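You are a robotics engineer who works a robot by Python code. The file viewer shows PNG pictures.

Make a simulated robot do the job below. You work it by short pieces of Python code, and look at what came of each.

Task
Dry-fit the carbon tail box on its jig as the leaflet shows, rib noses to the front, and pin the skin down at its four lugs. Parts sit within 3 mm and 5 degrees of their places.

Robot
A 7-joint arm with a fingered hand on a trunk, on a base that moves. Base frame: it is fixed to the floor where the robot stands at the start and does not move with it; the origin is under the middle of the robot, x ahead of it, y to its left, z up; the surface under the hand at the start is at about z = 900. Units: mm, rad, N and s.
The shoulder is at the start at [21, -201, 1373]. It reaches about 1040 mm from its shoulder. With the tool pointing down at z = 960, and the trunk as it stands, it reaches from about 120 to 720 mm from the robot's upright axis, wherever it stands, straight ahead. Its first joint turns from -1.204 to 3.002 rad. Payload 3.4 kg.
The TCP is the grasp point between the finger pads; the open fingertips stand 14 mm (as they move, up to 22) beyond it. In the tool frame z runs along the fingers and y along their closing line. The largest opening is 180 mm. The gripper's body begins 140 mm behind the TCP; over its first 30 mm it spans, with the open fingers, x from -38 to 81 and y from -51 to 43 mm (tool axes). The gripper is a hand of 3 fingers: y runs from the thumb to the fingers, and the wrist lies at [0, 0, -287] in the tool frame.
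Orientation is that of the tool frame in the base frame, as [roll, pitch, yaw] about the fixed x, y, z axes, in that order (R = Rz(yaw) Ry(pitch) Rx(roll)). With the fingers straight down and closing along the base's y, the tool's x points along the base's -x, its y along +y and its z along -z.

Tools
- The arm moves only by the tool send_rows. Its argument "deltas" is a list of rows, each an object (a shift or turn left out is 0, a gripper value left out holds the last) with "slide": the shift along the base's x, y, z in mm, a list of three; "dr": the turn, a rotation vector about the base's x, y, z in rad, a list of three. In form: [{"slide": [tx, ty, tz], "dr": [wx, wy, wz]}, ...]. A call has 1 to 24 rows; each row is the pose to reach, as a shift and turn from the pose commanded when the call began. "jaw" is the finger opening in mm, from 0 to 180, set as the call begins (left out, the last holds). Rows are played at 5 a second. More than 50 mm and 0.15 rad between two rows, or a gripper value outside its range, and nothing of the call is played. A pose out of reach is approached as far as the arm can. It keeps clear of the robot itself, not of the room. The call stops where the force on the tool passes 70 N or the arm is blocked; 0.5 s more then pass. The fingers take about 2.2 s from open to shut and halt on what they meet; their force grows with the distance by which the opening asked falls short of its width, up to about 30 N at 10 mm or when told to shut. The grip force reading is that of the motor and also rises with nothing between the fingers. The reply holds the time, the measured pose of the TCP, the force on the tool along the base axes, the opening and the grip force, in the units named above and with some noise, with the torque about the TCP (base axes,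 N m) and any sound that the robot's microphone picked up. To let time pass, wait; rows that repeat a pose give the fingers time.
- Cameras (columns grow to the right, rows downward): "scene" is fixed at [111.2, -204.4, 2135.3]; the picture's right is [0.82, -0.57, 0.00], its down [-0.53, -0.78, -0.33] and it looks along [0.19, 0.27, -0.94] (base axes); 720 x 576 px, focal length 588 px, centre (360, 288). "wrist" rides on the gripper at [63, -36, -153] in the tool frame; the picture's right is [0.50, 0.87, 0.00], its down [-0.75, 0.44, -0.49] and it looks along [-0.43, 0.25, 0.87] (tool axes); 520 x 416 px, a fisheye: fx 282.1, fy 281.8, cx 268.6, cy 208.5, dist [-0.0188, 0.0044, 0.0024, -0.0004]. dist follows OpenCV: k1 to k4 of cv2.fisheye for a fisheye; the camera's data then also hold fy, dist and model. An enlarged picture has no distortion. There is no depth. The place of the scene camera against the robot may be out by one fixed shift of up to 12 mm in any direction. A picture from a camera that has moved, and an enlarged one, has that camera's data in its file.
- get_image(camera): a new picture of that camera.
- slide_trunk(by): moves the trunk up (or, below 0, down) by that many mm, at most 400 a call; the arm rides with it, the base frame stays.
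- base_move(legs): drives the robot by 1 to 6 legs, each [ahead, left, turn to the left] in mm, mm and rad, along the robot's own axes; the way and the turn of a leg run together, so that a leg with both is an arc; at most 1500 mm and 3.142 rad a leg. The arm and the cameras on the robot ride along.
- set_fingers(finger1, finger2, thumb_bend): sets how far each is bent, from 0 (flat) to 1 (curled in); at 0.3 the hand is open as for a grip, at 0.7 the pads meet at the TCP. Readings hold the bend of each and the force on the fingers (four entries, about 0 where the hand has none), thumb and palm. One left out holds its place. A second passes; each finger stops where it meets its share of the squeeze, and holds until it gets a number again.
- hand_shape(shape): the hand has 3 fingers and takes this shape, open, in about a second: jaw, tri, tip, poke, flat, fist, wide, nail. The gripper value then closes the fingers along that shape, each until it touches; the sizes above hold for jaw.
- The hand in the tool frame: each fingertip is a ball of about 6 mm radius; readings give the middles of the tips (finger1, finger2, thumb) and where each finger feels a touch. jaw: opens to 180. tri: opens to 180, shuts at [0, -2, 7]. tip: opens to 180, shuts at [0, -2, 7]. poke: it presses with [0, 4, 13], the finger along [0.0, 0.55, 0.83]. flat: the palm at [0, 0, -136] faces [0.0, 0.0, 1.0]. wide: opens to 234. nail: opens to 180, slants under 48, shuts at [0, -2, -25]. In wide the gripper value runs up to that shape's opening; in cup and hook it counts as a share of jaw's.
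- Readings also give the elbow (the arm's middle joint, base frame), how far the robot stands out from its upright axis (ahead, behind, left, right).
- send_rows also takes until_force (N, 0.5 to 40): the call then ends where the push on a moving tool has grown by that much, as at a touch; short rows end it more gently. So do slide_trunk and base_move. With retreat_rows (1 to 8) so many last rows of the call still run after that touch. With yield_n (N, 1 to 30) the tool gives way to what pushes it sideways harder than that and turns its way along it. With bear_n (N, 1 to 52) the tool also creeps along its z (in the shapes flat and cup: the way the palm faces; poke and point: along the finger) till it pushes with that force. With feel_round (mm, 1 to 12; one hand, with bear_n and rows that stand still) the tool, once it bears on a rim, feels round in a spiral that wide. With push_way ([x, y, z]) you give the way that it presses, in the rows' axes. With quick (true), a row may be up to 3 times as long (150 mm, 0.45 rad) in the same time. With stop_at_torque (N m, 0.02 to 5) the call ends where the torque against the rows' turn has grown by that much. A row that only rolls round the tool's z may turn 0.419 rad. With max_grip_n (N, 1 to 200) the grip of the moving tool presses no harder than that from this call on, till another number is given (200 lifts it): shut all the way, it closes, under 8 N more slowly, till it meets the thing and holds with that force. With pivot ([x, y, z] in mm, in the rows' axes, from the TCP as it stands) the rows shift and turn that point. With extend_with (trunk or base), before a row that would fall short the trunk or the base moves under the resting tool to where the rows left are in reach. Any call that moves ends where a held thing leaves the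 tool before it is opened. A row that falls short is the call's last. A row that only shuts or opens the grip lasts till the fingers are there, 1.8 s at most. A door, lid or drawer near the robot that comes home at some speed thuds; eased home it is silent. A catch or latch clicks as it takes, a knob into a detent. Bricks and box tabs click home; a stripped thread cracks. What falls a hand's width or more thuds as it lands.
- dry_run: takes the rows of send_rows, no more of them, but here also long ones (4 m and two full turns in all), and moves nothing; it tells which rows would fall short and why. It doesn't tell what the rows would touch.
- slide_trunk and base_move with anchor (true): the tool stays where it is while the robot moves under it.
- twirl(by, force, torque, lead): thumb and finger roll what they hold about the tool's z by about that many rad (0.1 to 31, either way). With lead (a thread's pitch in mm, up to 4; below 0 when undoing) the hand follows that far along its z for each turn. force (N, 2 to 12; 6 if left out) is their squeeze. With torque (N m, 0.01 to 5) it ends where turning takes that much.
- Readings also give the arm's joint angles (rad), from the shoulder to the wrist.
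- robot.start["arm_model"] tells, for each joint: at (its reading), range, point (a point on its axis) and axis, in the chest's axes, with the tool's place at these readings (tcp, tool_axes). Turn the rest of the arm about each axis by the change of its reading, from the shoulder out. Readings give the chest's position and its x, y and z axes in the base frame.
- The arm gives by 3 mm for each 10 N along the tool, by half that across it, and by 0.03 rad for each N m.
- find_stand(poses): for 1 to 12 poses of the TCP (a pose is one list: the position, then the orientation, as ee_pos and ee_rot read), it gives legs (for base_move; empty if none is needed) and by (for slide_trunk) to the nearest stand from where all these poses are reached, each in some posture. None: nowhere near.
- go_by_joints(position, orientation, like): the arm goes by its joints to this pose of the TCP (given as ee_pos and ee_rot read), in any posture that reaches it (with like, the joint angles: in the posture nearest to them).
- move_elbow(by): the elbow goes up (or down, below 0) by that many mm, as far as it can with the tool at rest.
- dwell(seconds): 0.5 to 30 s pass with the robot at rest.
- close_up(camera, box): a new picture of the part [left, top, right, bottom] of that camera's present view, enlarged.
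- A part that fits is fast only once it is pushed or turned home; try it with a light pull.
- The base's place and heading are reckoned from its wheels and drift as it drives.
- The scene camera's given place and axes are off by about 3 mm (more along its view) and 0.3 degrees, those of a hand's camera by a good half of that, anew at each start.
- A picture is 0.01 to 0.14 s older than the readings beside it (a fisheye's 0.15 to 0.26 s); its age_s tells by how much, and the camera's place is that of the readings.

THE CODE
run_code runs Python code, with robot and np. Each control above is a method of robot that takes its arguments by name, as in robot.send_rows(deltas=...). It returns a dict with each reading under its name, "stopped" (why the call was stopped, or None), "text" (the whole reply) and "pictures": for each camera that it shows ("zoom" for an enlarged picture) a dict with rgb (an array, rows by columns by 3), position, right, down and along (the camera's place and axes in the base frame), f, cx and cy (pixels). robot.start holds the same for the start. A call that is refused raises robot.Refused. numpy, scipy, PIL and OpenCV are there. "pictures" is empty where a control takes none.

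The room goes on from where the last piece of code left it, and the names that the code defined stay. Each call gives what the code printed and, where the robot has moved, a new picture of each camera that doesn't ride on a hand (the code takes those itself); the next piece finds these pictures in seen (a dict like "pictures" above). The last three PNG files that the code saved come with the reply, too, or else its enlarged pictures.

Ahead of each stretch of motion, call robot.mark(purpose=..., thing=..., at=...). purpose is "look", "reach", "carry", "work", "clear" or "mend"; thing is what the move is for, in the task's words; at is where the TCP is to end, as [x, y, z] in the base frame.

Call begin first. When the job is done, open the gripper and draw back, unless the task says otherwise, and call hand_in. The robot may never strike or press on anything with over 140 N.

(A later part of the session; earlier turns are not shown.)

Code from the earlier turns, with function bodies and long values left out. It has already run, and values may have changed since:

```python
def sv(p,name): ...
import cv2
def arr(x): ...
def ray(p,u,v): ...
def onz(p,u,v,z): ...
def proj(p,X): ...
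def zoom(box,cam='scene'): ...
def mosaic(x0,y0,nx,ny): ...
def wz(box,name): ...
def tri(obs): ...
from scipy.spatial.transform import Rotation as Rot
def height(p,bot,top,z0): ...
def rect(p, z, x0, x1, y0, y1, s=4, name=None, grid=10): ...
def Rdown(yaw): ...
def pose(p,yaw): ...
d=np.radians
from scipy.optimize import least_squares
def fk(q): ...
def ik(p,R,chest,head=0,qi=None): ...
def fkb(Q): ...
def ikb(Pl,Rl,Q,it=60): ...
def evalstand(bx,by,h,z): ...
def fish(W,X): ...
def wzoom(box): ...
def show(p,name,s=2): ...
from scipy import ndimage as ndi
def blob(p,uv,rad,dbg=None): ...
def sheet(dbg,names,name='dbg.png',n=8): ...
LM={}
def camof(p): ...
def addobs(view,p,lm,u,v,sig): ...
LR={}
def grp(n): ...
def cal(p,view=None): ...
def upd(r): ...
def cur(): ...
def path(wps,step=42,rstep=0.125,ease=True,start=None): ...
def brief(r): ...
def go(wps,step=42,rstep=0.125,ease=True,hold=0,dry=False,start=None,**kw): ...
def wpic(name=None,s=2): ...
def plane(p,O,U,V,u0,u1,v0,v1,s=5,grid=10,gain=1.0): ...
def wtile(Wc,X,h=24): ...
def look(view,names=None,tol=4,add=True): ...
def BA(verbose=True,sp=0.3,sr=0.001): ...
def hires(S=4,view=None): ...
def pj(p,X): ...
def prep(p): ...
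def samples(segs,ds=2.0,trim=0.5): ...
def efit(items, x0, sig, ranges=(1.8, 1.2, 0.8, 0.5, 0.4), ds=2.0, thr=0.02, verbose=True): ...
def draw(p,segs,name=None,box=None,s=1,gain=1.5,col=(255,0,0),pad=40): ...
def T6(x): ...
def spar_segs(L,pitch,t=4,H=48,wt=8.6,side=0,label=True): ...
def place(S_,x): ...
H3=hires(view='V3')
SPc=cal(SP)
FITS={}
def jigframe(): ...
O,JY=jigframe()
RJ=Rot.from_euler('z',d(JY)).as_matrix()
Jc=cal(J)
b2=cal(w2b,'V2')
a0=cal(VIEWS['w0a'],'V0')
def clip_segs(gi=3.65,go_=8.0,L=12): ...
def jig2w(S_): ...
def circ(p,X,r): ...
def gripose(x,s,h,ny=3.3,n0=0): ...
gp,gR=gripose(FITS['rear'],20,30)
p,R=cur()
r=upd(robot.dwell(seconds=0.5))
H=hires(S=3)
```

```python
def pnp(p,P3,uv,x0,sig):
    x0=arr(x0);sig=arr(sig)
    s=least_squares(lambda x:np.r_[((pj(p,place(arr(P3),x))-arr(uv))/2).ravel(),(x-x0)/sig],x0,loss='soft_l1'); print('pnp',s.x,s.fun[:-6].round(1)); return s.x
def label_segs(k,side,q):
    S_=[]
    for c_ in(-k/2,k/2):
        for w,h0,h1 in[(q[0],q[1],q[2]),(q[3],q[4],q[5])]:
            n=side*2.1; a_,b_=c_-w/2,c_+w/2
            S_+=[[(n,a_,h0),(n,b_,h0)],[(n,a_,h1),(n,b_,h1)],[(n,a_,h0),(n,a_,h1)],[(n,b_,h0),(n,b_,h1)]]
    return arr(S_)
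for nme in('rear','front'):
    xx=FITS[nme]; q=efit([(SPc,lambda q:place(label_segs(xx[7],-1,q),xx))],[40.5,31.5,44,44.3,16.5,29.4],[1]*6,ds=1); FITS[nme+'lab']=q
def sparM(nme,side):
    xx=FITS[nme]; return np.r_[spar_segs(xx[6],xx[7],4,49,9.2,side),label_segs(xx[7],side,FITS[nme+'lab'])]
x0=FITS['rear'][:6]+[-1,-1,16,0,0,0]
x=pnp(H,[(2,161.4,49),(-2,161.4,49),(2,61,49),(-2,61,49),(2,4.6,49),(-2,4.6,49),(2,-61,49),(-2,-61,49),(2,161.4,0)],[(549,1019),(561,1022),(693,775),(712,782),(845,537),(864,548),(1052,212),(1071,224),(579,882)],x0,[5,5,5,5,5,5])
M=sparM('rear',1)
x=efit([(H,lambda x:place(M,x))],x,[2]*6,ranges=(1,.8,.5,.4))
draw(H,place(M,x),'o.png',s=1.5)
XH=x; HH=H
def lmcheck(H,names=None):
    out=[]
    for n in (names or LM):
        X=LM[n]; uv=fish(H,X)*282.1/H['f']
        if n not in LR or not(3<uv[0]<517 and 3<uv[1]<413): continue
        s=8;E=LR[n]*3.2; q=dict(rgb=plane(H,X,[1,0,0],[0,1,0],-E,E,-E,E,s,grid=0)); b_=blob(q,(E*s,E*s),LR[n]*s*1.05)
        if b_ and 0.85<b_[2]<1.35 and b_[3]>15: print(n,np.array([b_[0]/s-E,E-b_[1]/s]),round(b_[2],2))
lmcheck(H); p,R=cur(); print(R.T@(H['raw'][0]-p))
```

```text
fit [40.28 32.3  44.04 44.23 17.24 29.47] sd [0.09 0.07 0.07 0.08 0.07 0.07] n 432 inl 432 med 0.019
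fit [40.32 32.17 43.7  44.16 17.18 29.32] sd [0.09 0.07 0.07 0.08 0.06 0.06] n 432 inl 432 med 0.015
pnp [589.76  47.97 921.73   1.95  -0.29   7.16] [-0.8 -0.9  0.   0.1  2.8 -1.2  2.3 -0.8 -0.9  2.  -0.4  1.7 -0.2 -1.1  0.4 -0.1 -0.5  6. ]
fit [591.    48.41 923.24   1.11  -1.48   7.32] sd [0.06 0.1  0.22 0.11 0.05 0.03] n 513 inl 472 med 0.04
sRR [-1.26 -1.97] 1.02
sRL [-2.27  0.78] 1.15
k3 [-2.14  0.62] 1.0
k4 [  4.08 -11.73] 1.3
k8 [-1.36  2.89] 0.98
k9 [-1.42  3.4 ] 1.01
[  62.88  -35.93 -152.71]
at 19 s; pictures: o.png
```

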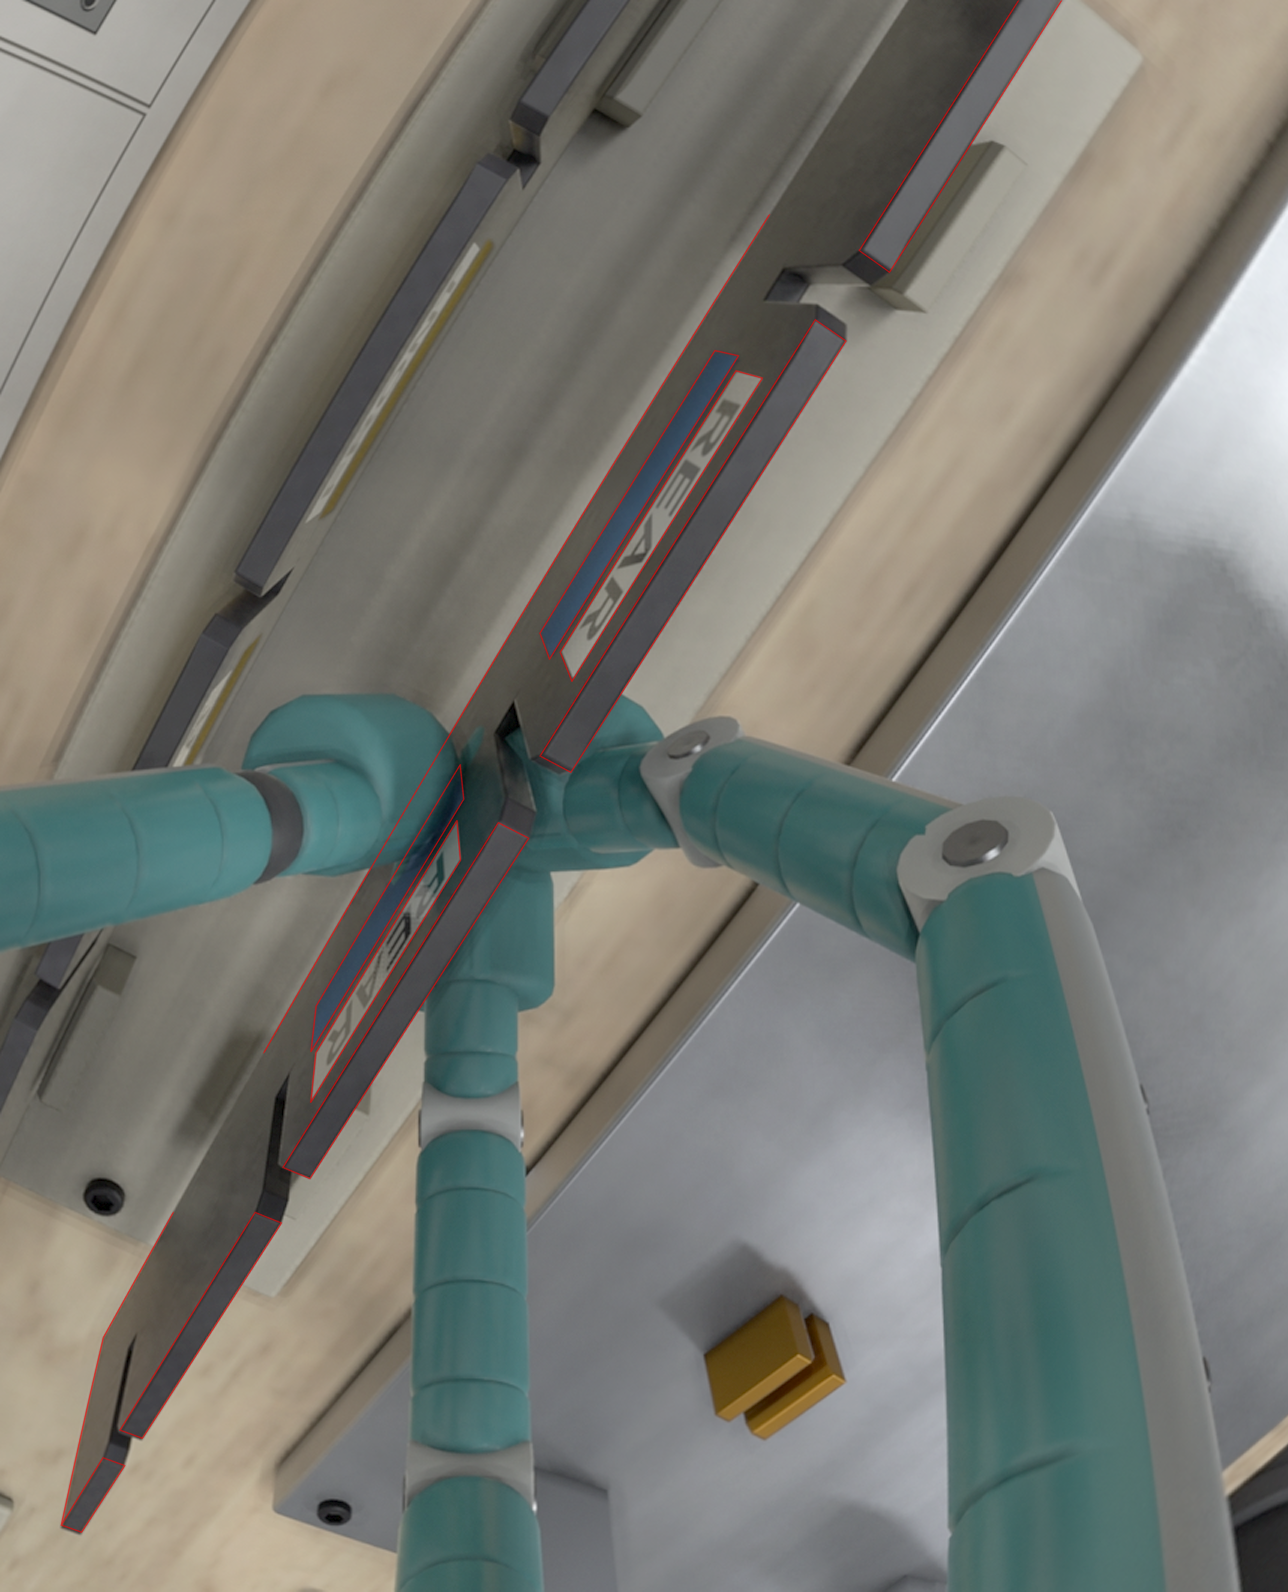

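```python
def boxsegs(c,h,R=np.eye(3),top=True,vert=True,bot=False):
    S_=[]; cs=[(-1,-1),(1,-1),(1,1),(-1,1)]
    for i in range(4):
        a_,b_=cs[i],cs[(i+1)%4]
        if top: S_.append([(*a_,1),(*b_,1)])
        if vert: S_.append([(*a_,-1),(*a_,1)])
        if bot: S_.append([(*a_,-1),(*b_,-1)])
    return (arr(S_)*arr(h))@R.T+arr(c)
def hidden(X,C,occ):
    hid=np.zeros(len(X),bool); D=C-X; D/=np.linalg.norm(D,axis=1)[:,None]
    for c_,R,h in occ:
        o=(X-c_)@R; dd=D@R; dd=np.where(np.abs(dd)<1e-9,1e-9,dd); hh=np.maximum(arr(h)-0.35,0.05)
        t1=(-hh-o)/dd; t2=(hh-o)/dd; tn=np.minimum(t1,t2).max(1); tf=np.maximum(t1,t2).min(1)
        hid|=(tf>tn)&(tf>1.0)
    return hid
def vis_segs(p,segs,occ,ds=3.0):
    out=[]
    for A_,B_ in segs:
        n=max(2,int(np.linalg.norm(B_-A_)/ds)); t=np.linspace(0,1,n+1)[:,None]; P_=A_*(1-t)+B_*t; Mi=(P_[1:]+P_[:-1])/2
        v=~hidden(Mi,arr(p['position']),occ)&(((Mi-p['position'])@p['along'])>20)
        uv=pj(p,Mi); Hh,Ww=p['rgb'].shape[:2]; v&=(uv[:,0]>5)&(uv[:,0]<Ww-5)&(uv[:,1]>5)&(uv[:,1]<Hh-5)
        e=np.flatnonzero(np.diff(np.r_[0,v.astype(int),0])).reshape(-1,2)
        out.append(e/n)
    I=np.array([i for i,e in enumerate(out) for _ in e],int); T_=np.array([q for e in out for q in e]).reshape(-1,2)
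    return lambda S_:np.stack([S_[I,0]*(1-T_[:,:1])+S_[I,1]*T_[:,:1],S_[I,0]*(1-T_[:,1:])+S_[I,1]*T_[:,1:]],1)
Rz=lambda a:Rot.from_euler('z',d(a)).as_matrix()
POST=[(0,178),(0,-178),(135,178),(85,-178)]; CLIP=[(0,97.6,0),(0,-97.6,0),(123.72,97.6,-8),(96.28,-97.6,-8)]
def jigmodel(q):
    zp,x0_,x1_,hy,px,py,zc,zt,dx,dy=q
    S_=[boxsegs([(x0_+x1_)/2,0,zp-6],[(x1_-x0_)/2,hy,6],vert=False)]; occ=[]
    for x_,y_ in POST:
        c_=arr([x_+dx,y_+dy,(zp+zt)/2]); h=[px,py,(zt-zp)/2]; S_.append(boxsegs(c_,h,bot=True)); occ.append((c_,np.eye(3),h))
        occ.append((arr([x_,y_+np.sign(y_)*16,0]),np.eye(3),[8.5,3.5,10])); occ.append((arr([x_+(16 if x_>50 else -16),y_,0]),np.eye(3),[3.5,8.5,10]))
    for x_,y_,a_ in CLIP:
        S_.append(place(clip_segs(3.62,8.17,12),[x_+dx,y_+dy,zc,0,0,a_]))
        for s_ in(-1,1): occ.append((arr([x_+dx,y_+dy,(zc+zp)/2])+Rz(a_)@[s_*5.9,0,0],Rz(a_),[2.2,12,(zc-zp)/2]))
    return np.concatenate(S_),occ
def occw(occ): return [(RJ@c_+O,RJ@R,h) for c_,R,h in occ]
def fingermask(H):
    s=H['rgb'].shape[1]/1560; m=np.zeros(H['rgb'].shape[:2],np.uint8)
    for P_ in [[(262,1248),(265,1130),(300,830),(352,575),(370,525),(440,500),(490,515),(490,645),(495,900),(520,1248)],[(752,1248),(768,990),(778,720),(865,720),(875,1000),(890,1248)],[(925,470),(1000,465),(1140,528),(1230,520),(1245,600),(1335,920),(1355,1248),(1128,1248),(1108,645),(950,590)],[(0,1200),(1560,1200),(1560,1248),(0,1248)],[(660,505),(715,505),(715,595),(660,595)]]:
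        cv2.fillPoly(m,[(arr(P_)*s).astype(np.int32)],1)
    H['fmask']=m>0; return H
JQ=arr([-50.4,-58.9,189.3,215,13,17,-32.1,0,0.1,0.05]); fingermask(H3)
S_,occ=jigmodel(JQ); its=[]
for p_ in (Jc,H3,a0,b2):
    vf=vis_segs(p_,jig2w(S_),occw(occ)); its.append((p_,(lambda vf:lambda q:vf(jig2w(jigmodel(q)[0])))(vf)))
JQ=efit(its,JQ,[1]*10,ranges=(1.2,.8,.5),ds=3)
draw(H3,its[1][1](JQ),'o.png',s=1); draw(Jc,its[0][1](JQ),'o2.png',s=1.1,gain=1);
```

```text
fit [-50.52 -59.26 188.73 214.4   12.77  16.98 -32.14   0.05   0.12   0.04] sd [0.03 0.03 0.02 0.03 0.02 0.03 0.04 0.07 0.02 0.02] n 2071 inl 1309 med 0.137
at 19 s; pictures: o.png, o2.png
```

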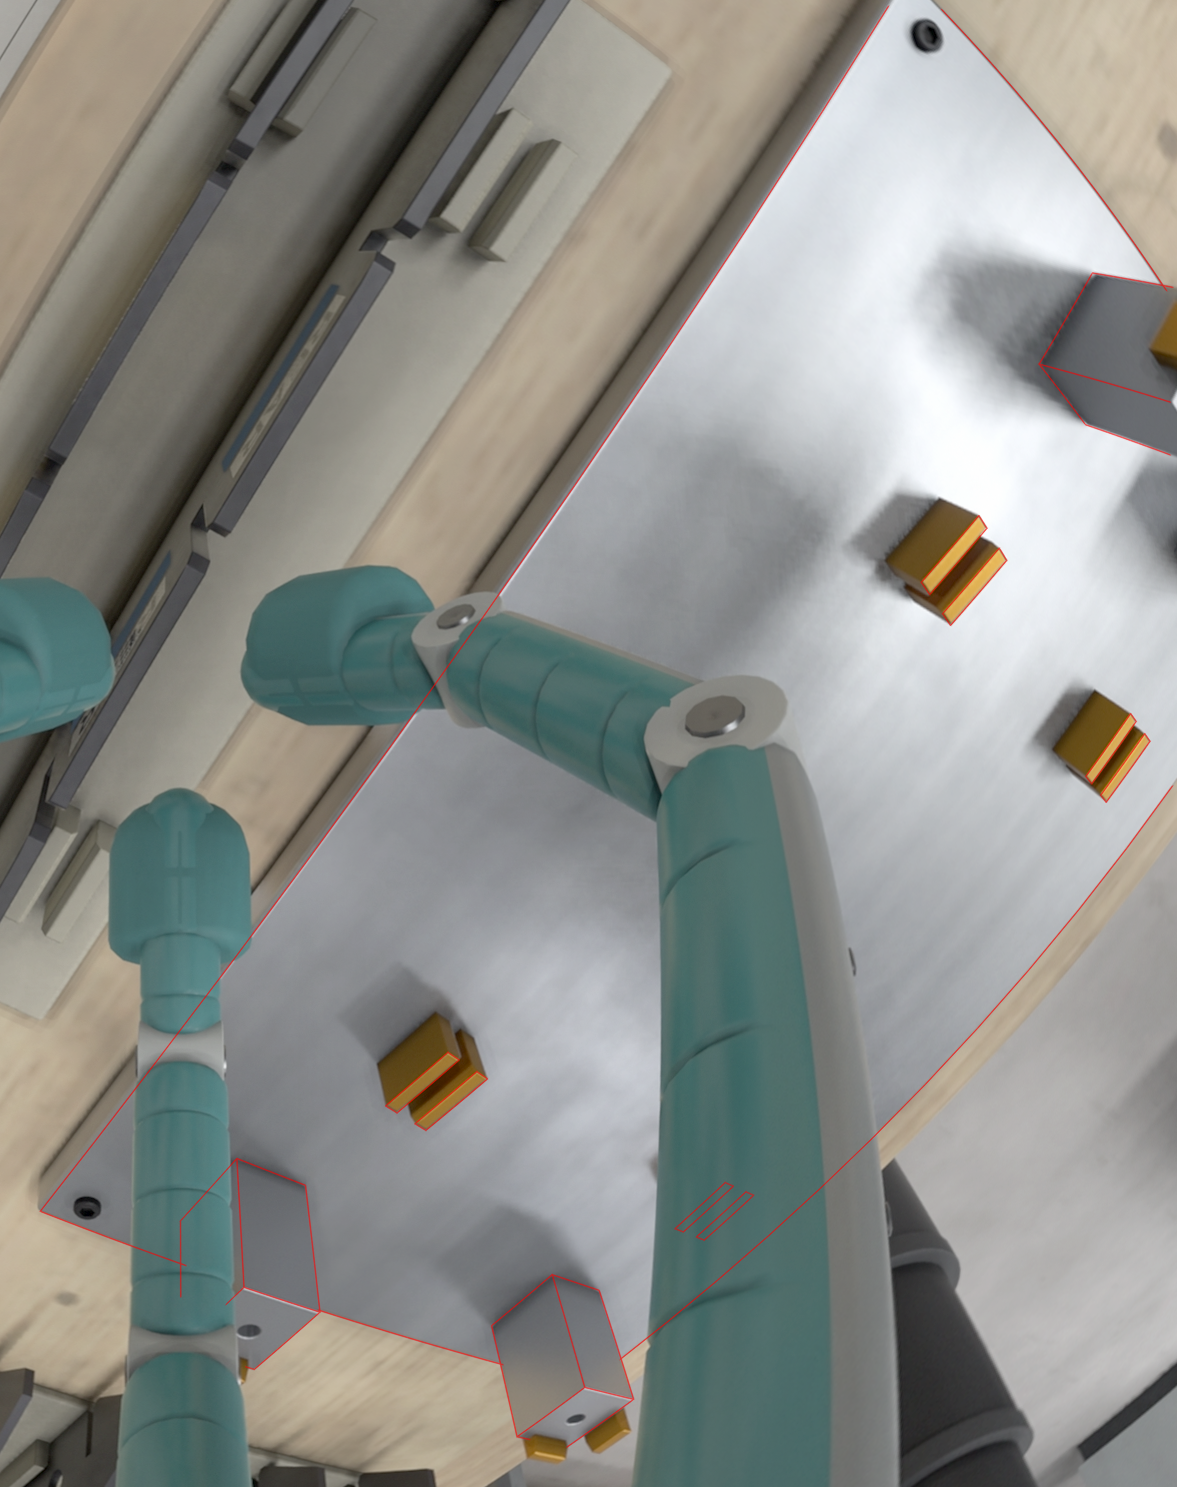

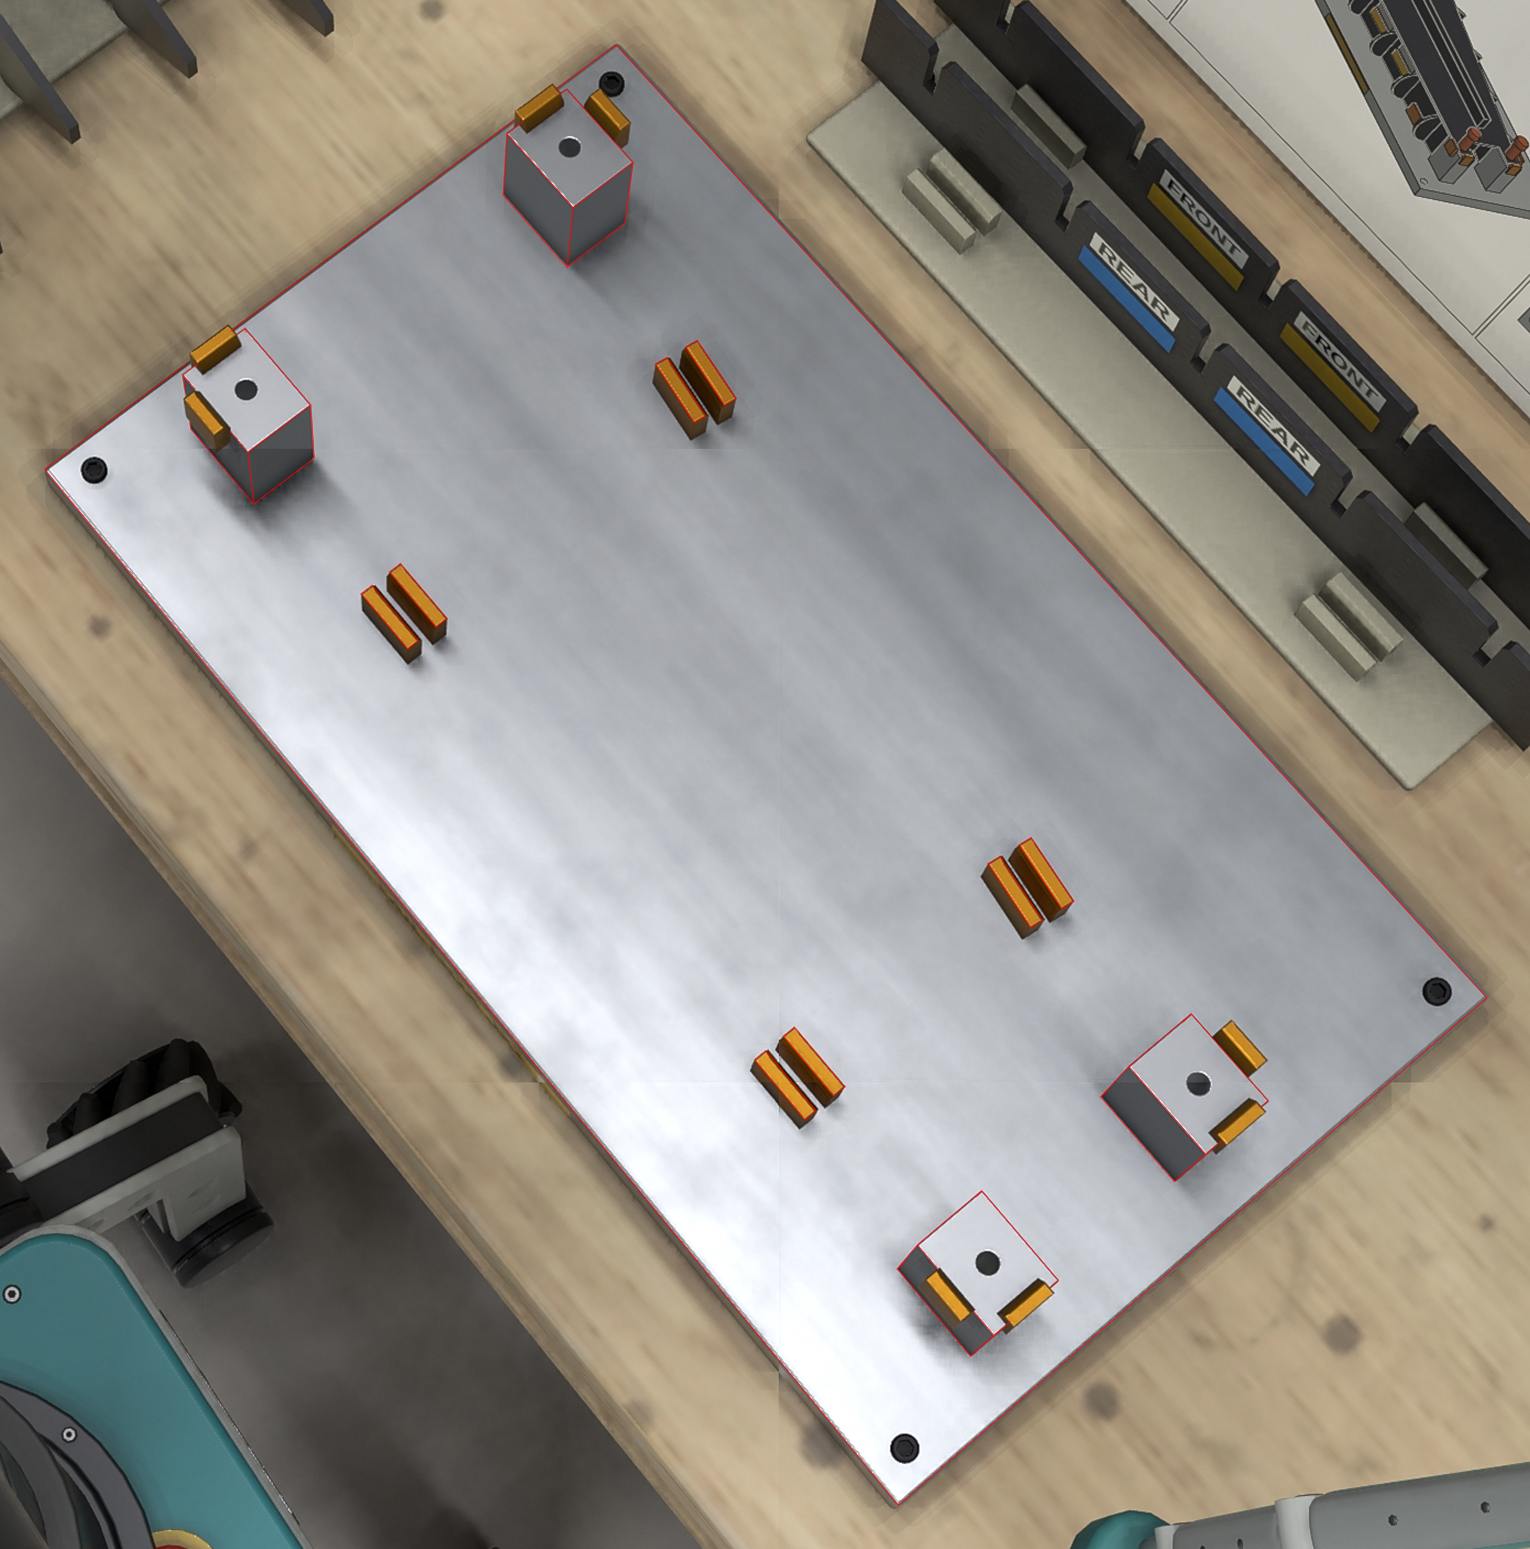

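```python
JS,JOCC=jigmodel(JQ)
# keep only short pieces of the bevelled plate edges
pe=[[A_+(B_-A_)*t,A_+(B_-A_)*(t+6/np.linalg.norm(B_-A_))] for A_,B_ in JS[:4] for t in np.arange(0.03,0.97,28/np.linalg.norm(B_-A_))]
JS=np.r_[arr(pe),JS[4:]]
PLACED={}   # name -> (segs_world, occ_world)
def moved(H,x):
    Rr=Rot.from_rotvec(np.radians(x[3:6])).as_matrix(); q=dict(H)
    q.update(position=H['position']+x[:3],right=Rr@H['right'],down=Rr@H['down'],along=Rr@H['along']); return q
def locate(H,extra=[],segs=None,x0=np.zeros(6),ranges=(4,3,2,1.2,.8,.5)):
    Sw=jig2w(JS) if segs is None else segs; oc=occw(JOCC)+list(extra)+[o for v in PLACED.values() for o in v[1]]
    prep(H); Sv=vis_segs(H,Sw,oc)(Sw); C=H['position']
    fn=lambda x:(Sv-C-x[:3])@Rot.from_rotvec(np.radians(x[3:6])).as_matrix()+C
    x=efit([(H,fn)],x0,[2,2,2,.3,.3,.3],ranges=ranges,ds=2); q=moved(H,x); q['vis']=Sv; q['dx']=x
    return q
def jp(x,y,z,yaw=0):  # pose in the jig frame -> world 6-vector
    return np.r_[O+RJ@[x,y,z],0,0,JY+yaw]
def injig(x):
    p,R=T6(x); return np.r_[RJ.T@(p-O),np.degrees(Rot.from_matrix(RJ.T@R).as_euler('xyz'))]
def tool_for(xt,xn,tcp=None):
    p,R=cur() if tcp is None else tcp; pt,Rt=T6(xt); pn,Rn=T6(xn); D=Rt@Rn.T
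    return pt+D@(p-pn),D@R
def carried(x,tcp0,tcp1=None):
    p1,R1=cur() if tcp1 is None else tcp1; p0,R0=tcp0; D=R1@R0.T; p,R=T6(x)
    return np.r_[p1+D@(p-p0),np.degrees(Rot.from_matrix(D@R).as_euler('xyz'))]
def occ_part(x,h,c): p,R=T6(x); return [(p+R@arr(c),R,arr(h))]
fingermask(HH); Hl=locate(HH,occ_part(XH,[2,162,24.5],[0,0,24.5])); draw(Hl,Hl['vis'],'o.png',s=1)
INH=(XH.copy(),cur())
xt=jp(110.1,0,7,-8); tp,tR=tool_for(xt,XH); p,R=cur(); print(tp)
wp=[(p+[-4,0,38],R),(p*0.65+tp*0.35+[0,0,42],tool_for(jp(110,0,7,-2),XH)[1]),(tp+[14,0,9],tR),(tp,tR)]
go(wp,step=25,dry=True)
r=go(wp,step=25)
r=upd(robot.dwell(seconds=0.5)); brief(r)
```

```text
fit [ 0.84  1.46 -1.45 -0.07  0.06 -0.04] sd [0.09 0.23 0.15 0.03 0.03 0.02] n 305 inl 271 med 0.082
[447.81  55.86 995.95]
9 every row is in reach
fingertips at the last pose, as now bent (base frame): [[444.0, 54.0, 989.0], [443.0, 60.0, 989.0], [454.0, 56.0, 989.0]]
t 22.2 pos [447.7  55.  995.1] yaw 87.27 z-axis*1e3 [-25.55 -19.81] F [0.2, -0.1, -0.9] M [0.03, -0.02, -0.01] open 2.8 grip 29.9 stopped None
    finger forces: [0.0, 0.1, 0.1, 0.0, 29.6, 0.0]
    fingertips: [[4.0, 5.0, 5.5], [-3.3, 5.1, 5.9], [-0.5, -6.3, 6.7]]
    touch: [-, -, [-0.4, -3.0, 5.6]]
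    joint angles: [-1.044, 0.571, 1.326, 2.058, -1.943, 1.848, 0.716]
    joints allow a turn about the tool's z of: [2.269, -3.665]
t 22.7 pos [448.2  55.2 994.7] yaw 87.5 z-axis*1e3 [-24.48 -19.95] F [-0.9, 0.5, -1.1] M [0.04, 0.01, -0.02] open 2.8 grip 30.0 stopped None
    mean force: [0.11, 0.28, -0.77]
    finger forces: [0.0, 0.0, 0.0, 0.0, 29.6, 0.0]
    fingertips: [[4.0, 5.0, 5.5], [-3.3, 5.1, 5.9], [-0.5, -6.3, 6.7]]
    touch: [-, -, [0.1, -2.7, 6.0]]
    joint angles: [-1.042, 0.571, 1.325, 2.056, -1.944, 1.847, 0.716]
at 23 s; pictures: scene, o.png
```

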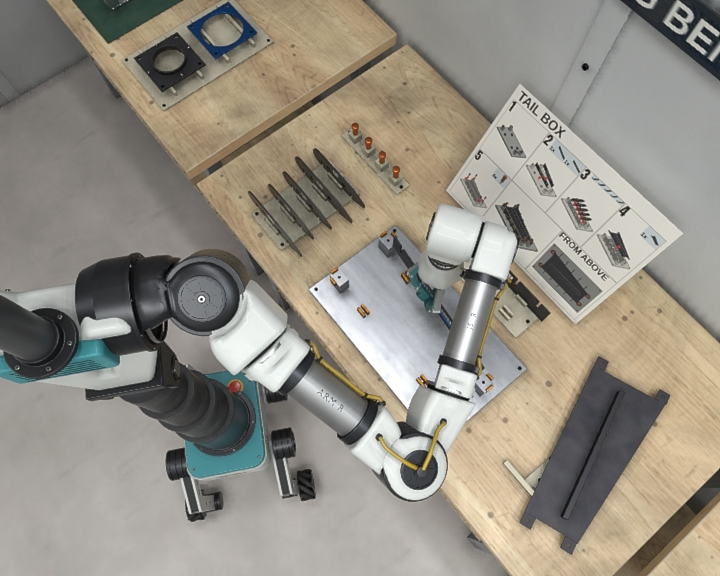

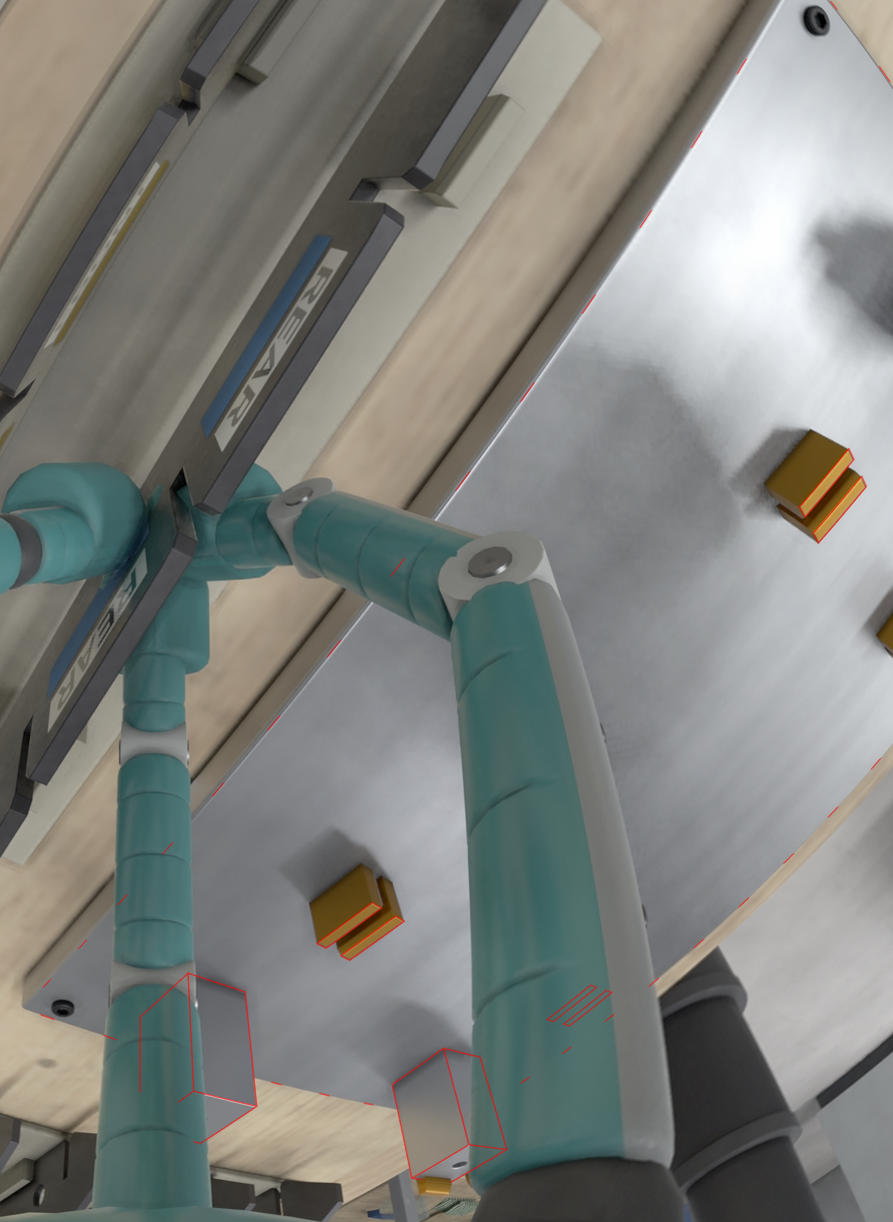

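```python
def measure(M,occ,name='o.png',ranges=(2,1.4,1,.6,.4),S=3,sig=[1.5,1.5,1.5,1.5,1.5,1.5],mask=True,lx0=np.zeros(6)):
    global INH,HH,Hl
    HH=hires(S=S)
    if mask: fingermask(HH)
    x0=carried(*INH); prep(HH)
    x=efit([(HH,lambda x:place(M,x))],x0,sig,ranges=ranges); print('slip',x-x0)
    INH=(x.copy(),cur())
    Hl=locate(HH,occ(x),x0=lx0); dx=Hl['dx']; Rr=Rot.from_rotvec(np.radians(dx[3:])).as_matrix(); p,R=T6(x)
    xw=np.r_[Hl['position']+Rr@(p-HH['position']),np.degrees(Rot.from_matrix(Rr@R).as_euler('xyz'))]
    print('IN JIG',injig(xw)); draw(Hl,np.r_[Hl['vis'],place(M,xw)],name,s=3.6/S,gain=1.3)
    return xw
occS=lambda x:occ_part(x,[2.5,162,25],[0,0,24.5])
xw=measure(M,occS)
```

```text
fit [447.72  36.96 969.01   1.12  -0.17  -1.77] sd [0.05 0.09 0.19 0.09 0.05 0.03] n 515 inl 495 med 0.048
slip [ 0.49  0.97  0.47  1.2  -0.21 -0.04]
fit [ 0.64  0.54 -0.79 -0.09  0.03  0.02] sd [0.14 0.18 0.08 0.03 0.03 0.02] n 562 inl 414 med 0.111
IN JIG [111.67   0.37   5.41   1.04  -0.15  -7.62]
at 23 s; pictures: o.png
```

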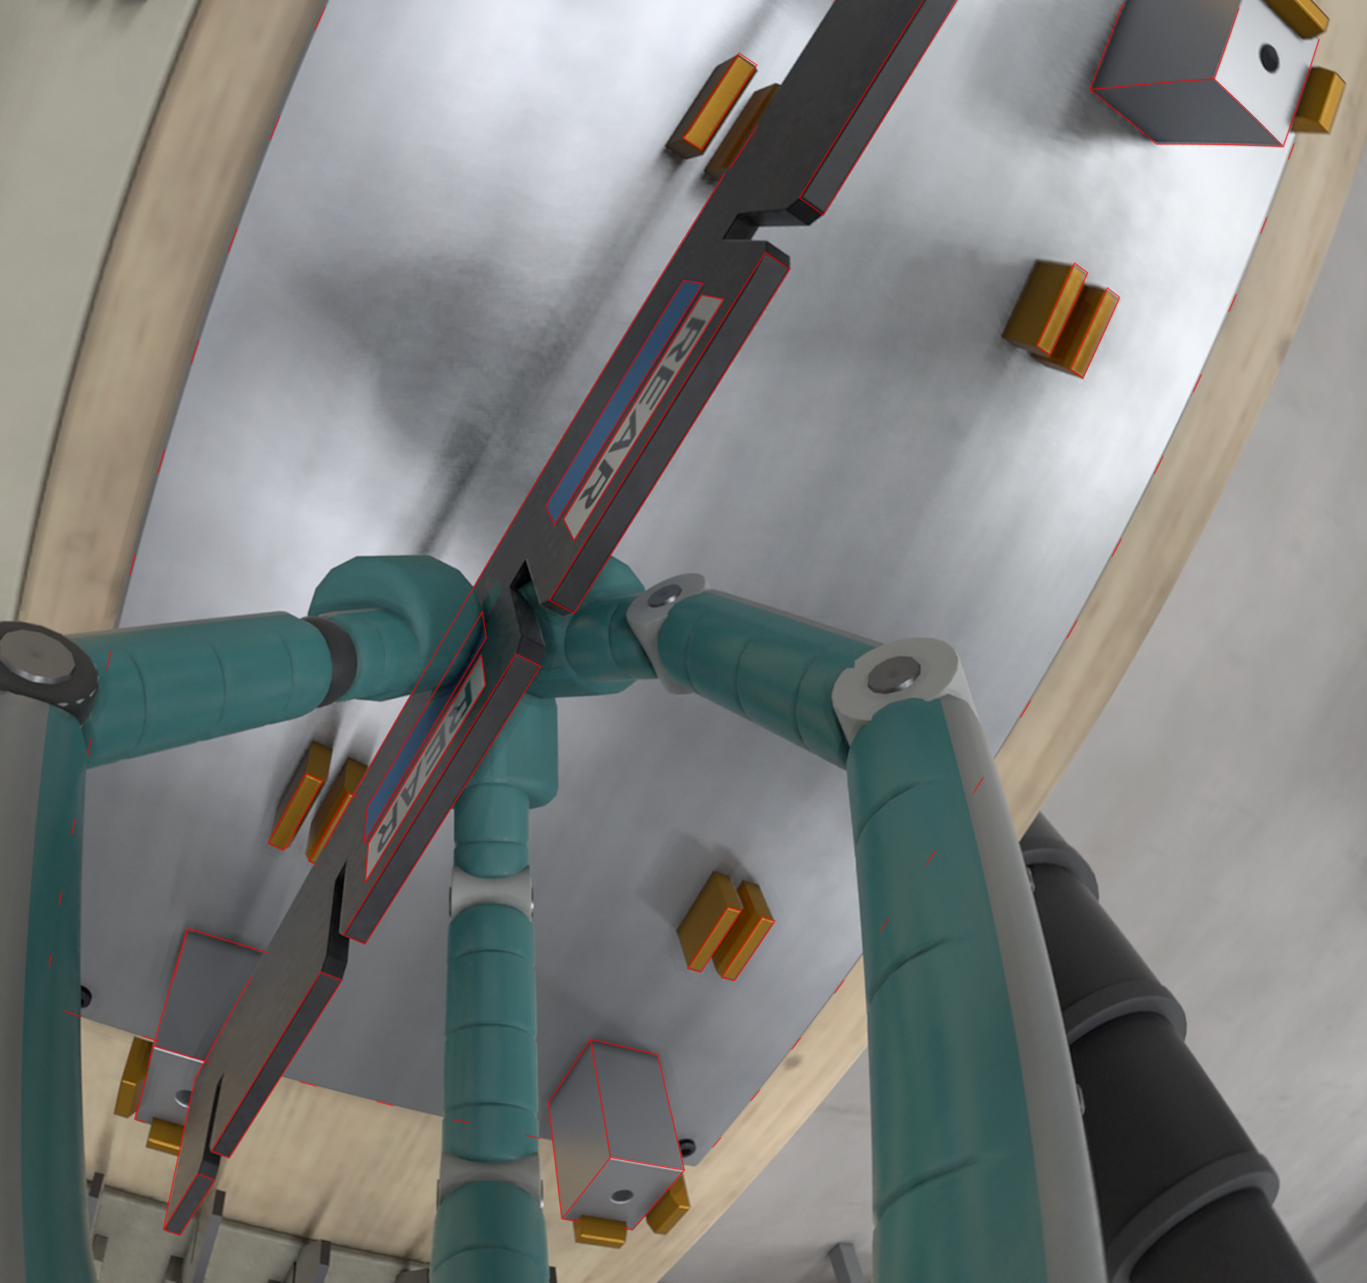

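```python
def nudge(xt,xw,**kw):
    tp,tR=tool_for(xt,xw); print('delta',tp-cur()[0]); r=go([(tp,tR)],**kw); return r
r=nudge(jp(110.1,0.05,1.8,-8)+[0,0,0,-0.2,0,0],xw,step=5)
r=upd(robot.dwell(seconds=0.5)); brief(r)
xw=measure(M,occS)
```

```text
delta [-1.32  0.08 -4.  ]
t 23.4 pos [446.8  56.2 992.5] yaw 86.95 z-axis*1e3 [-29.59 -37.48] F [0.1, 0.5, -0.6] M [0.0, 0.01, -0.01] open 2.8 grip 30.2 stopped None
    finger forces: [0.1, 0.0, 0.0, 0.0, 29.6, 0.0]
    fingertips: [[4.0, 5.0, 5.5], [-3.3, 5.1, 5.9], [-0.5, -6.3, 6.7]]
    touch: [-, -, [0.5, -3.0, 6.1]]
    joint angles: [-1.044, 0.578, 1.311, 2.059, -1.957, 1.852, 0.737]
    joints allow a turn about the tool's z of: [2.269, -3.665]
t 23.9 pos [446.7  56.  992.3] yaw 86.95 z-axis*1e3 [-29.59 -37.48] F [0.4, -0.9, -1.0] M [0.0, 0.0, -0.01] open 2.8 grip 30.2 stopped None
    mean force: [0.19, 0.02, -1.13]
    finger forces: [0.0, 0.0, 0.0, 0.0, 29.6, 0.1]
    fingertips: [[4.0, 5.0, 5.5], [-3.3, 5.1, 5.9], [-0.5, -6.3, 6.7]]
    touch: [-, -, [0.1, -2.3, 4.9]]
    joint angles: [-1.044, 0.578, 1.309, 2.059, -1.957, 1.852, 0.737]
fit [443.43  38.21 963.09   1.61   4.12  -2.67] sd [0.09 0.17 0.4  0.21 0.08 0.05] n 452 inl 279 med 0.144
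slip [-2.5   0.9  -3.85  1.51  4.05 -0.39]
fit [-1.4   0.18 -0.81 -0.22  0.02  0.12] sd [0.15 0.18 0.08 0.03 0.04 0.02] n 575 inl 418 med 0.129
IN JIG [105.36   1.41  -0.62   1.39   4.14  -8.45]
at 24 s; pictures: scene, o.png
```

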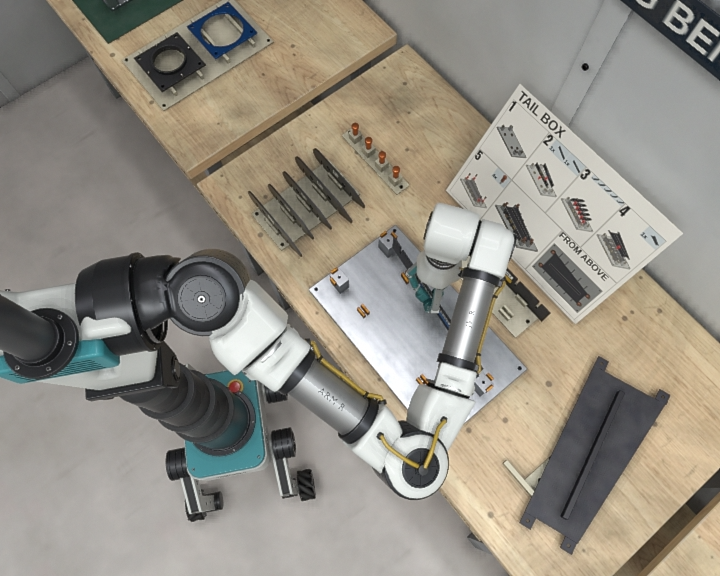

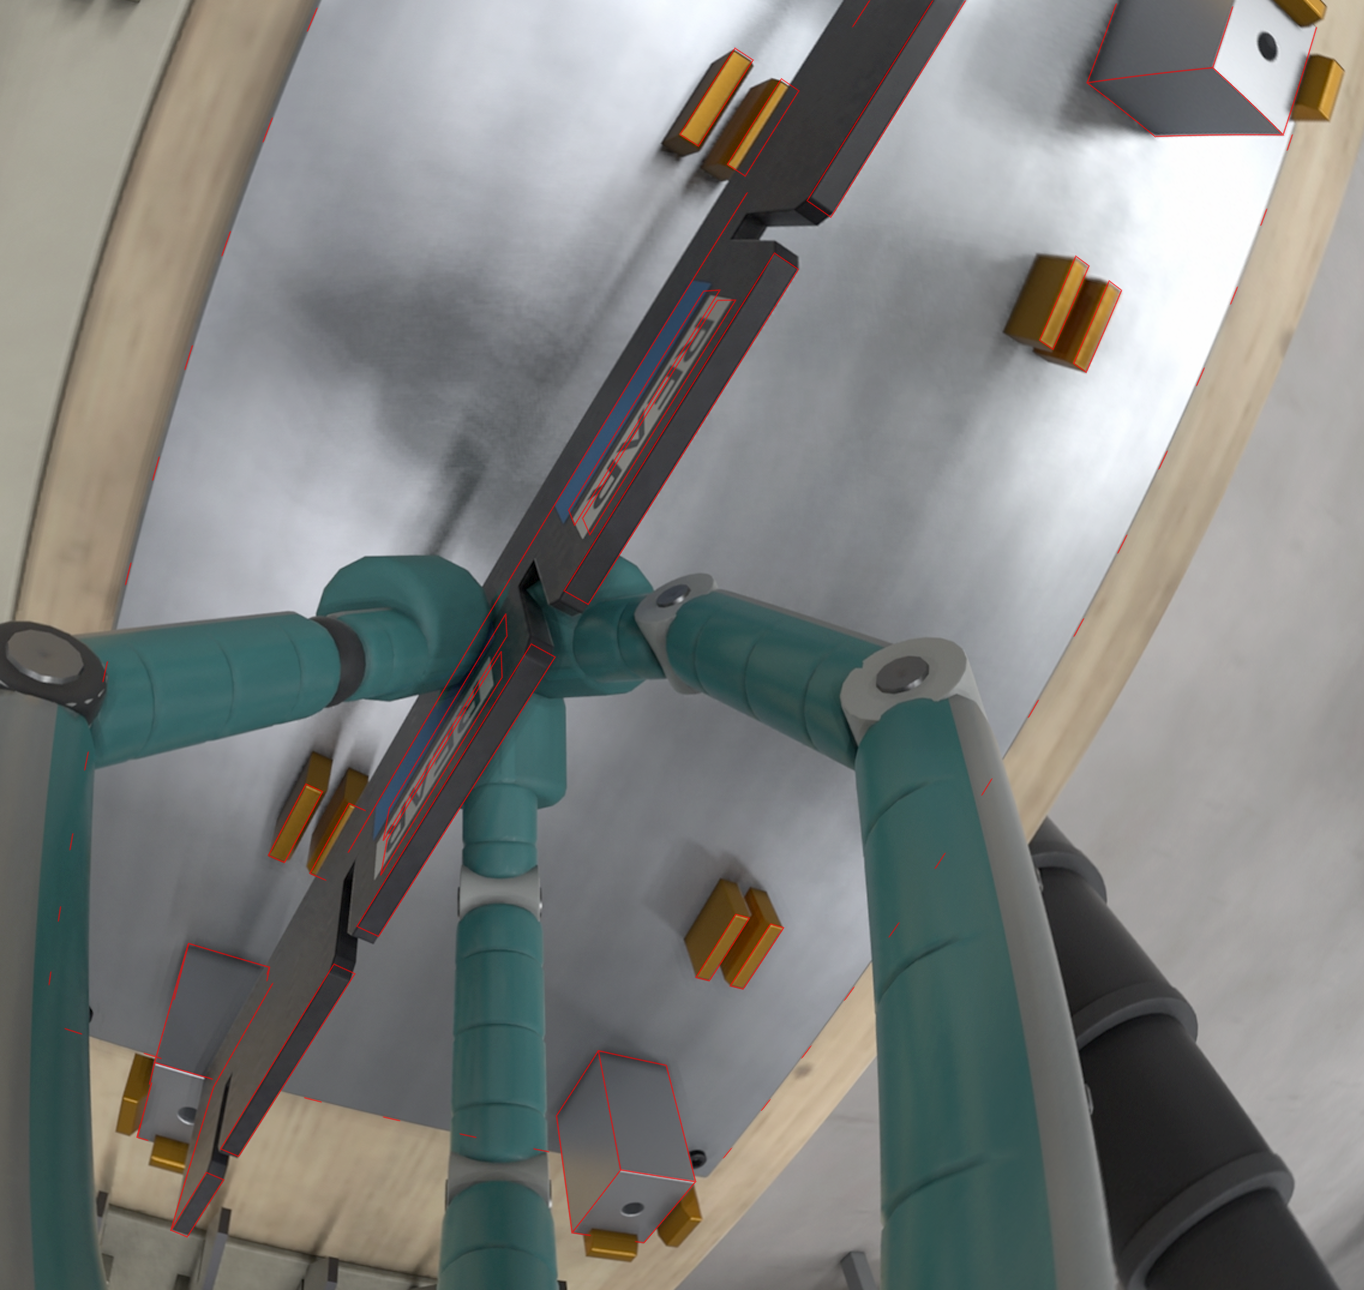

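```python
_ef=efit
def cpose(H): return arr(H['position']),np.c_[H['right'],H['down'],H['along']]
MP=arr([62.5,-36,-152.5]); MR=np.c_[[0.4997,0.8662,0],[-0.7534,0.4346,-0.4935],[-0.4275,0.2466,0.8697]]
def score(H,segs):
    prep(H); i,t=samples(segs,2.0); X=segs[i,0]*(1-t)+segs[i,1]*t; uv=pj(H,X); T=pj(H,X+(segs[i,1]-segs[i,0])*1e-3)-uv
    T/=np.linalg.norm(T,axis=1)[:,None]+1e-12; N=np.c_[-T[:,1],T[:,0]]
    f_=lambda Q:np.stack([ndi.map_coordinates(H['lg'][...,c_],[Q[:,1]-.5,Q[:,0]-.5],order=1,mode='nearest') for c_ in range(3)],-1)
    g=np.linalg.norm(f_(uv+N)-f_(uv-N),axis=1); Hh,Ww=H['mask'].shape
    ok=(uv[:,0]>4)&(uv[:,0]<Ww-4)&(uv[:,1]>4)&(uv[:,1]<Hh-4); ii=np.clip(uv[:,1].astype(int),0,Hh-1),np.clip(uv[:,0].astype(int),0,Ww-1)
    ok&=~H['mask'][ii]
    if 'fmask' in H: ok&=~H['fmask'][ii]
    return float((np.minimum(g,0.25)*ok).sum())
def multifit(H,M,x0,sig,spread,n=8,ranges=(1.4,1,.6,.4),piv=None):
    rs=np.random.RandomState(1); best=None; sc=[]
    for k in range(n):
        xs=arr(x0)+(rs.randn(6)*arr(spread) if k else 0)
        x=efit([(H,lambda x:place(M,x))],xs,sig,ranges=ranges,verbose=False,ds=3); s_=score(H,place(M,x)); sc.append(round(s_))
        if best is None or s_>best[0]: best=(s_,x)
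    print('scores',sc); return efit([(H,lambda x:place(M,x))],best[1],sig,ranges=(.6,.4,.4))
LOG=[]
def measure(M,occ,name='o.png',S=3,sig=[1.5]*6,spread=[.7,.7,.7,1,1,.5],new=True,n=6,x0=None,segs=None):
    global INH,HH,Hl
    if new: HH=fingermask(hires(S=S))
    if x0 is None: x0=carried(INH[0],INH[1],cpose(HH))
    x=multifit(HH,M,x0,sig,spread,n); print('slip',x-x0)
    INH=(x.copy(),cpose(HH))
    Hl=locate(HH,occ(x),segs=segs); xw=carried(x,cpose(HH),cpose(Hl))
    P_,R_=cpose(Hl); Rt=R_@MR.T; tl=P_-Rt@MP; p,R=cur(); LOG.append((p,tl))
    print('seen tcp - read tcp',tl-p,np.degrees(Rot.from_matrix(Rt@R.T).as_rotvec()))
    print('IN JIG',injig(xw))
    if name: draw(Hl,np.r_[Hl['vis'],place(M,xw)],name,s=3.3/S,gain=1.3)
    return xw
xprev=carried(arr([447.72,36.96,969.01,1.12,-0.17,-1.77]),(arr([448.2,55.2,994.7]),cur()[1]*0+cur()[1]))
xw=measure(M,occS,new=False,x0=arr([445.9,37.3,966.9,0.1,0.1,-2.3]),n=14,spread=[1.2,1,1,1,1,.5])
```

```text
scores [57, 62, 60, 58, 65, 119, 58, 63, 48, 58, 55, 52, 52, 54]
fit [447.88  37.6  965.94   0.2   -0.02  -2.34] sd [0.05 0.09 0.19 0.09 0.05 0.03] n 514 inl 494 med 0.048
slip [ 1.98  0.3  -0.96  0.1  -0.12 -0.04]
fit [-1.25  0.41 -0.78 -0.25  0.05  0.14] sd [0.16 0.2  0.09 0.03 0.04 0.02] n 565 inl 415 med 0.138
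seen tcp - read tcp [ 0.58 -0.28 -0.7 ] [-0.34 -0.06  0.02]
IN JIG [109.8    0.49   2.26  -0.05   0.02  -8.08]
at 24 s; pictures: o.png
```

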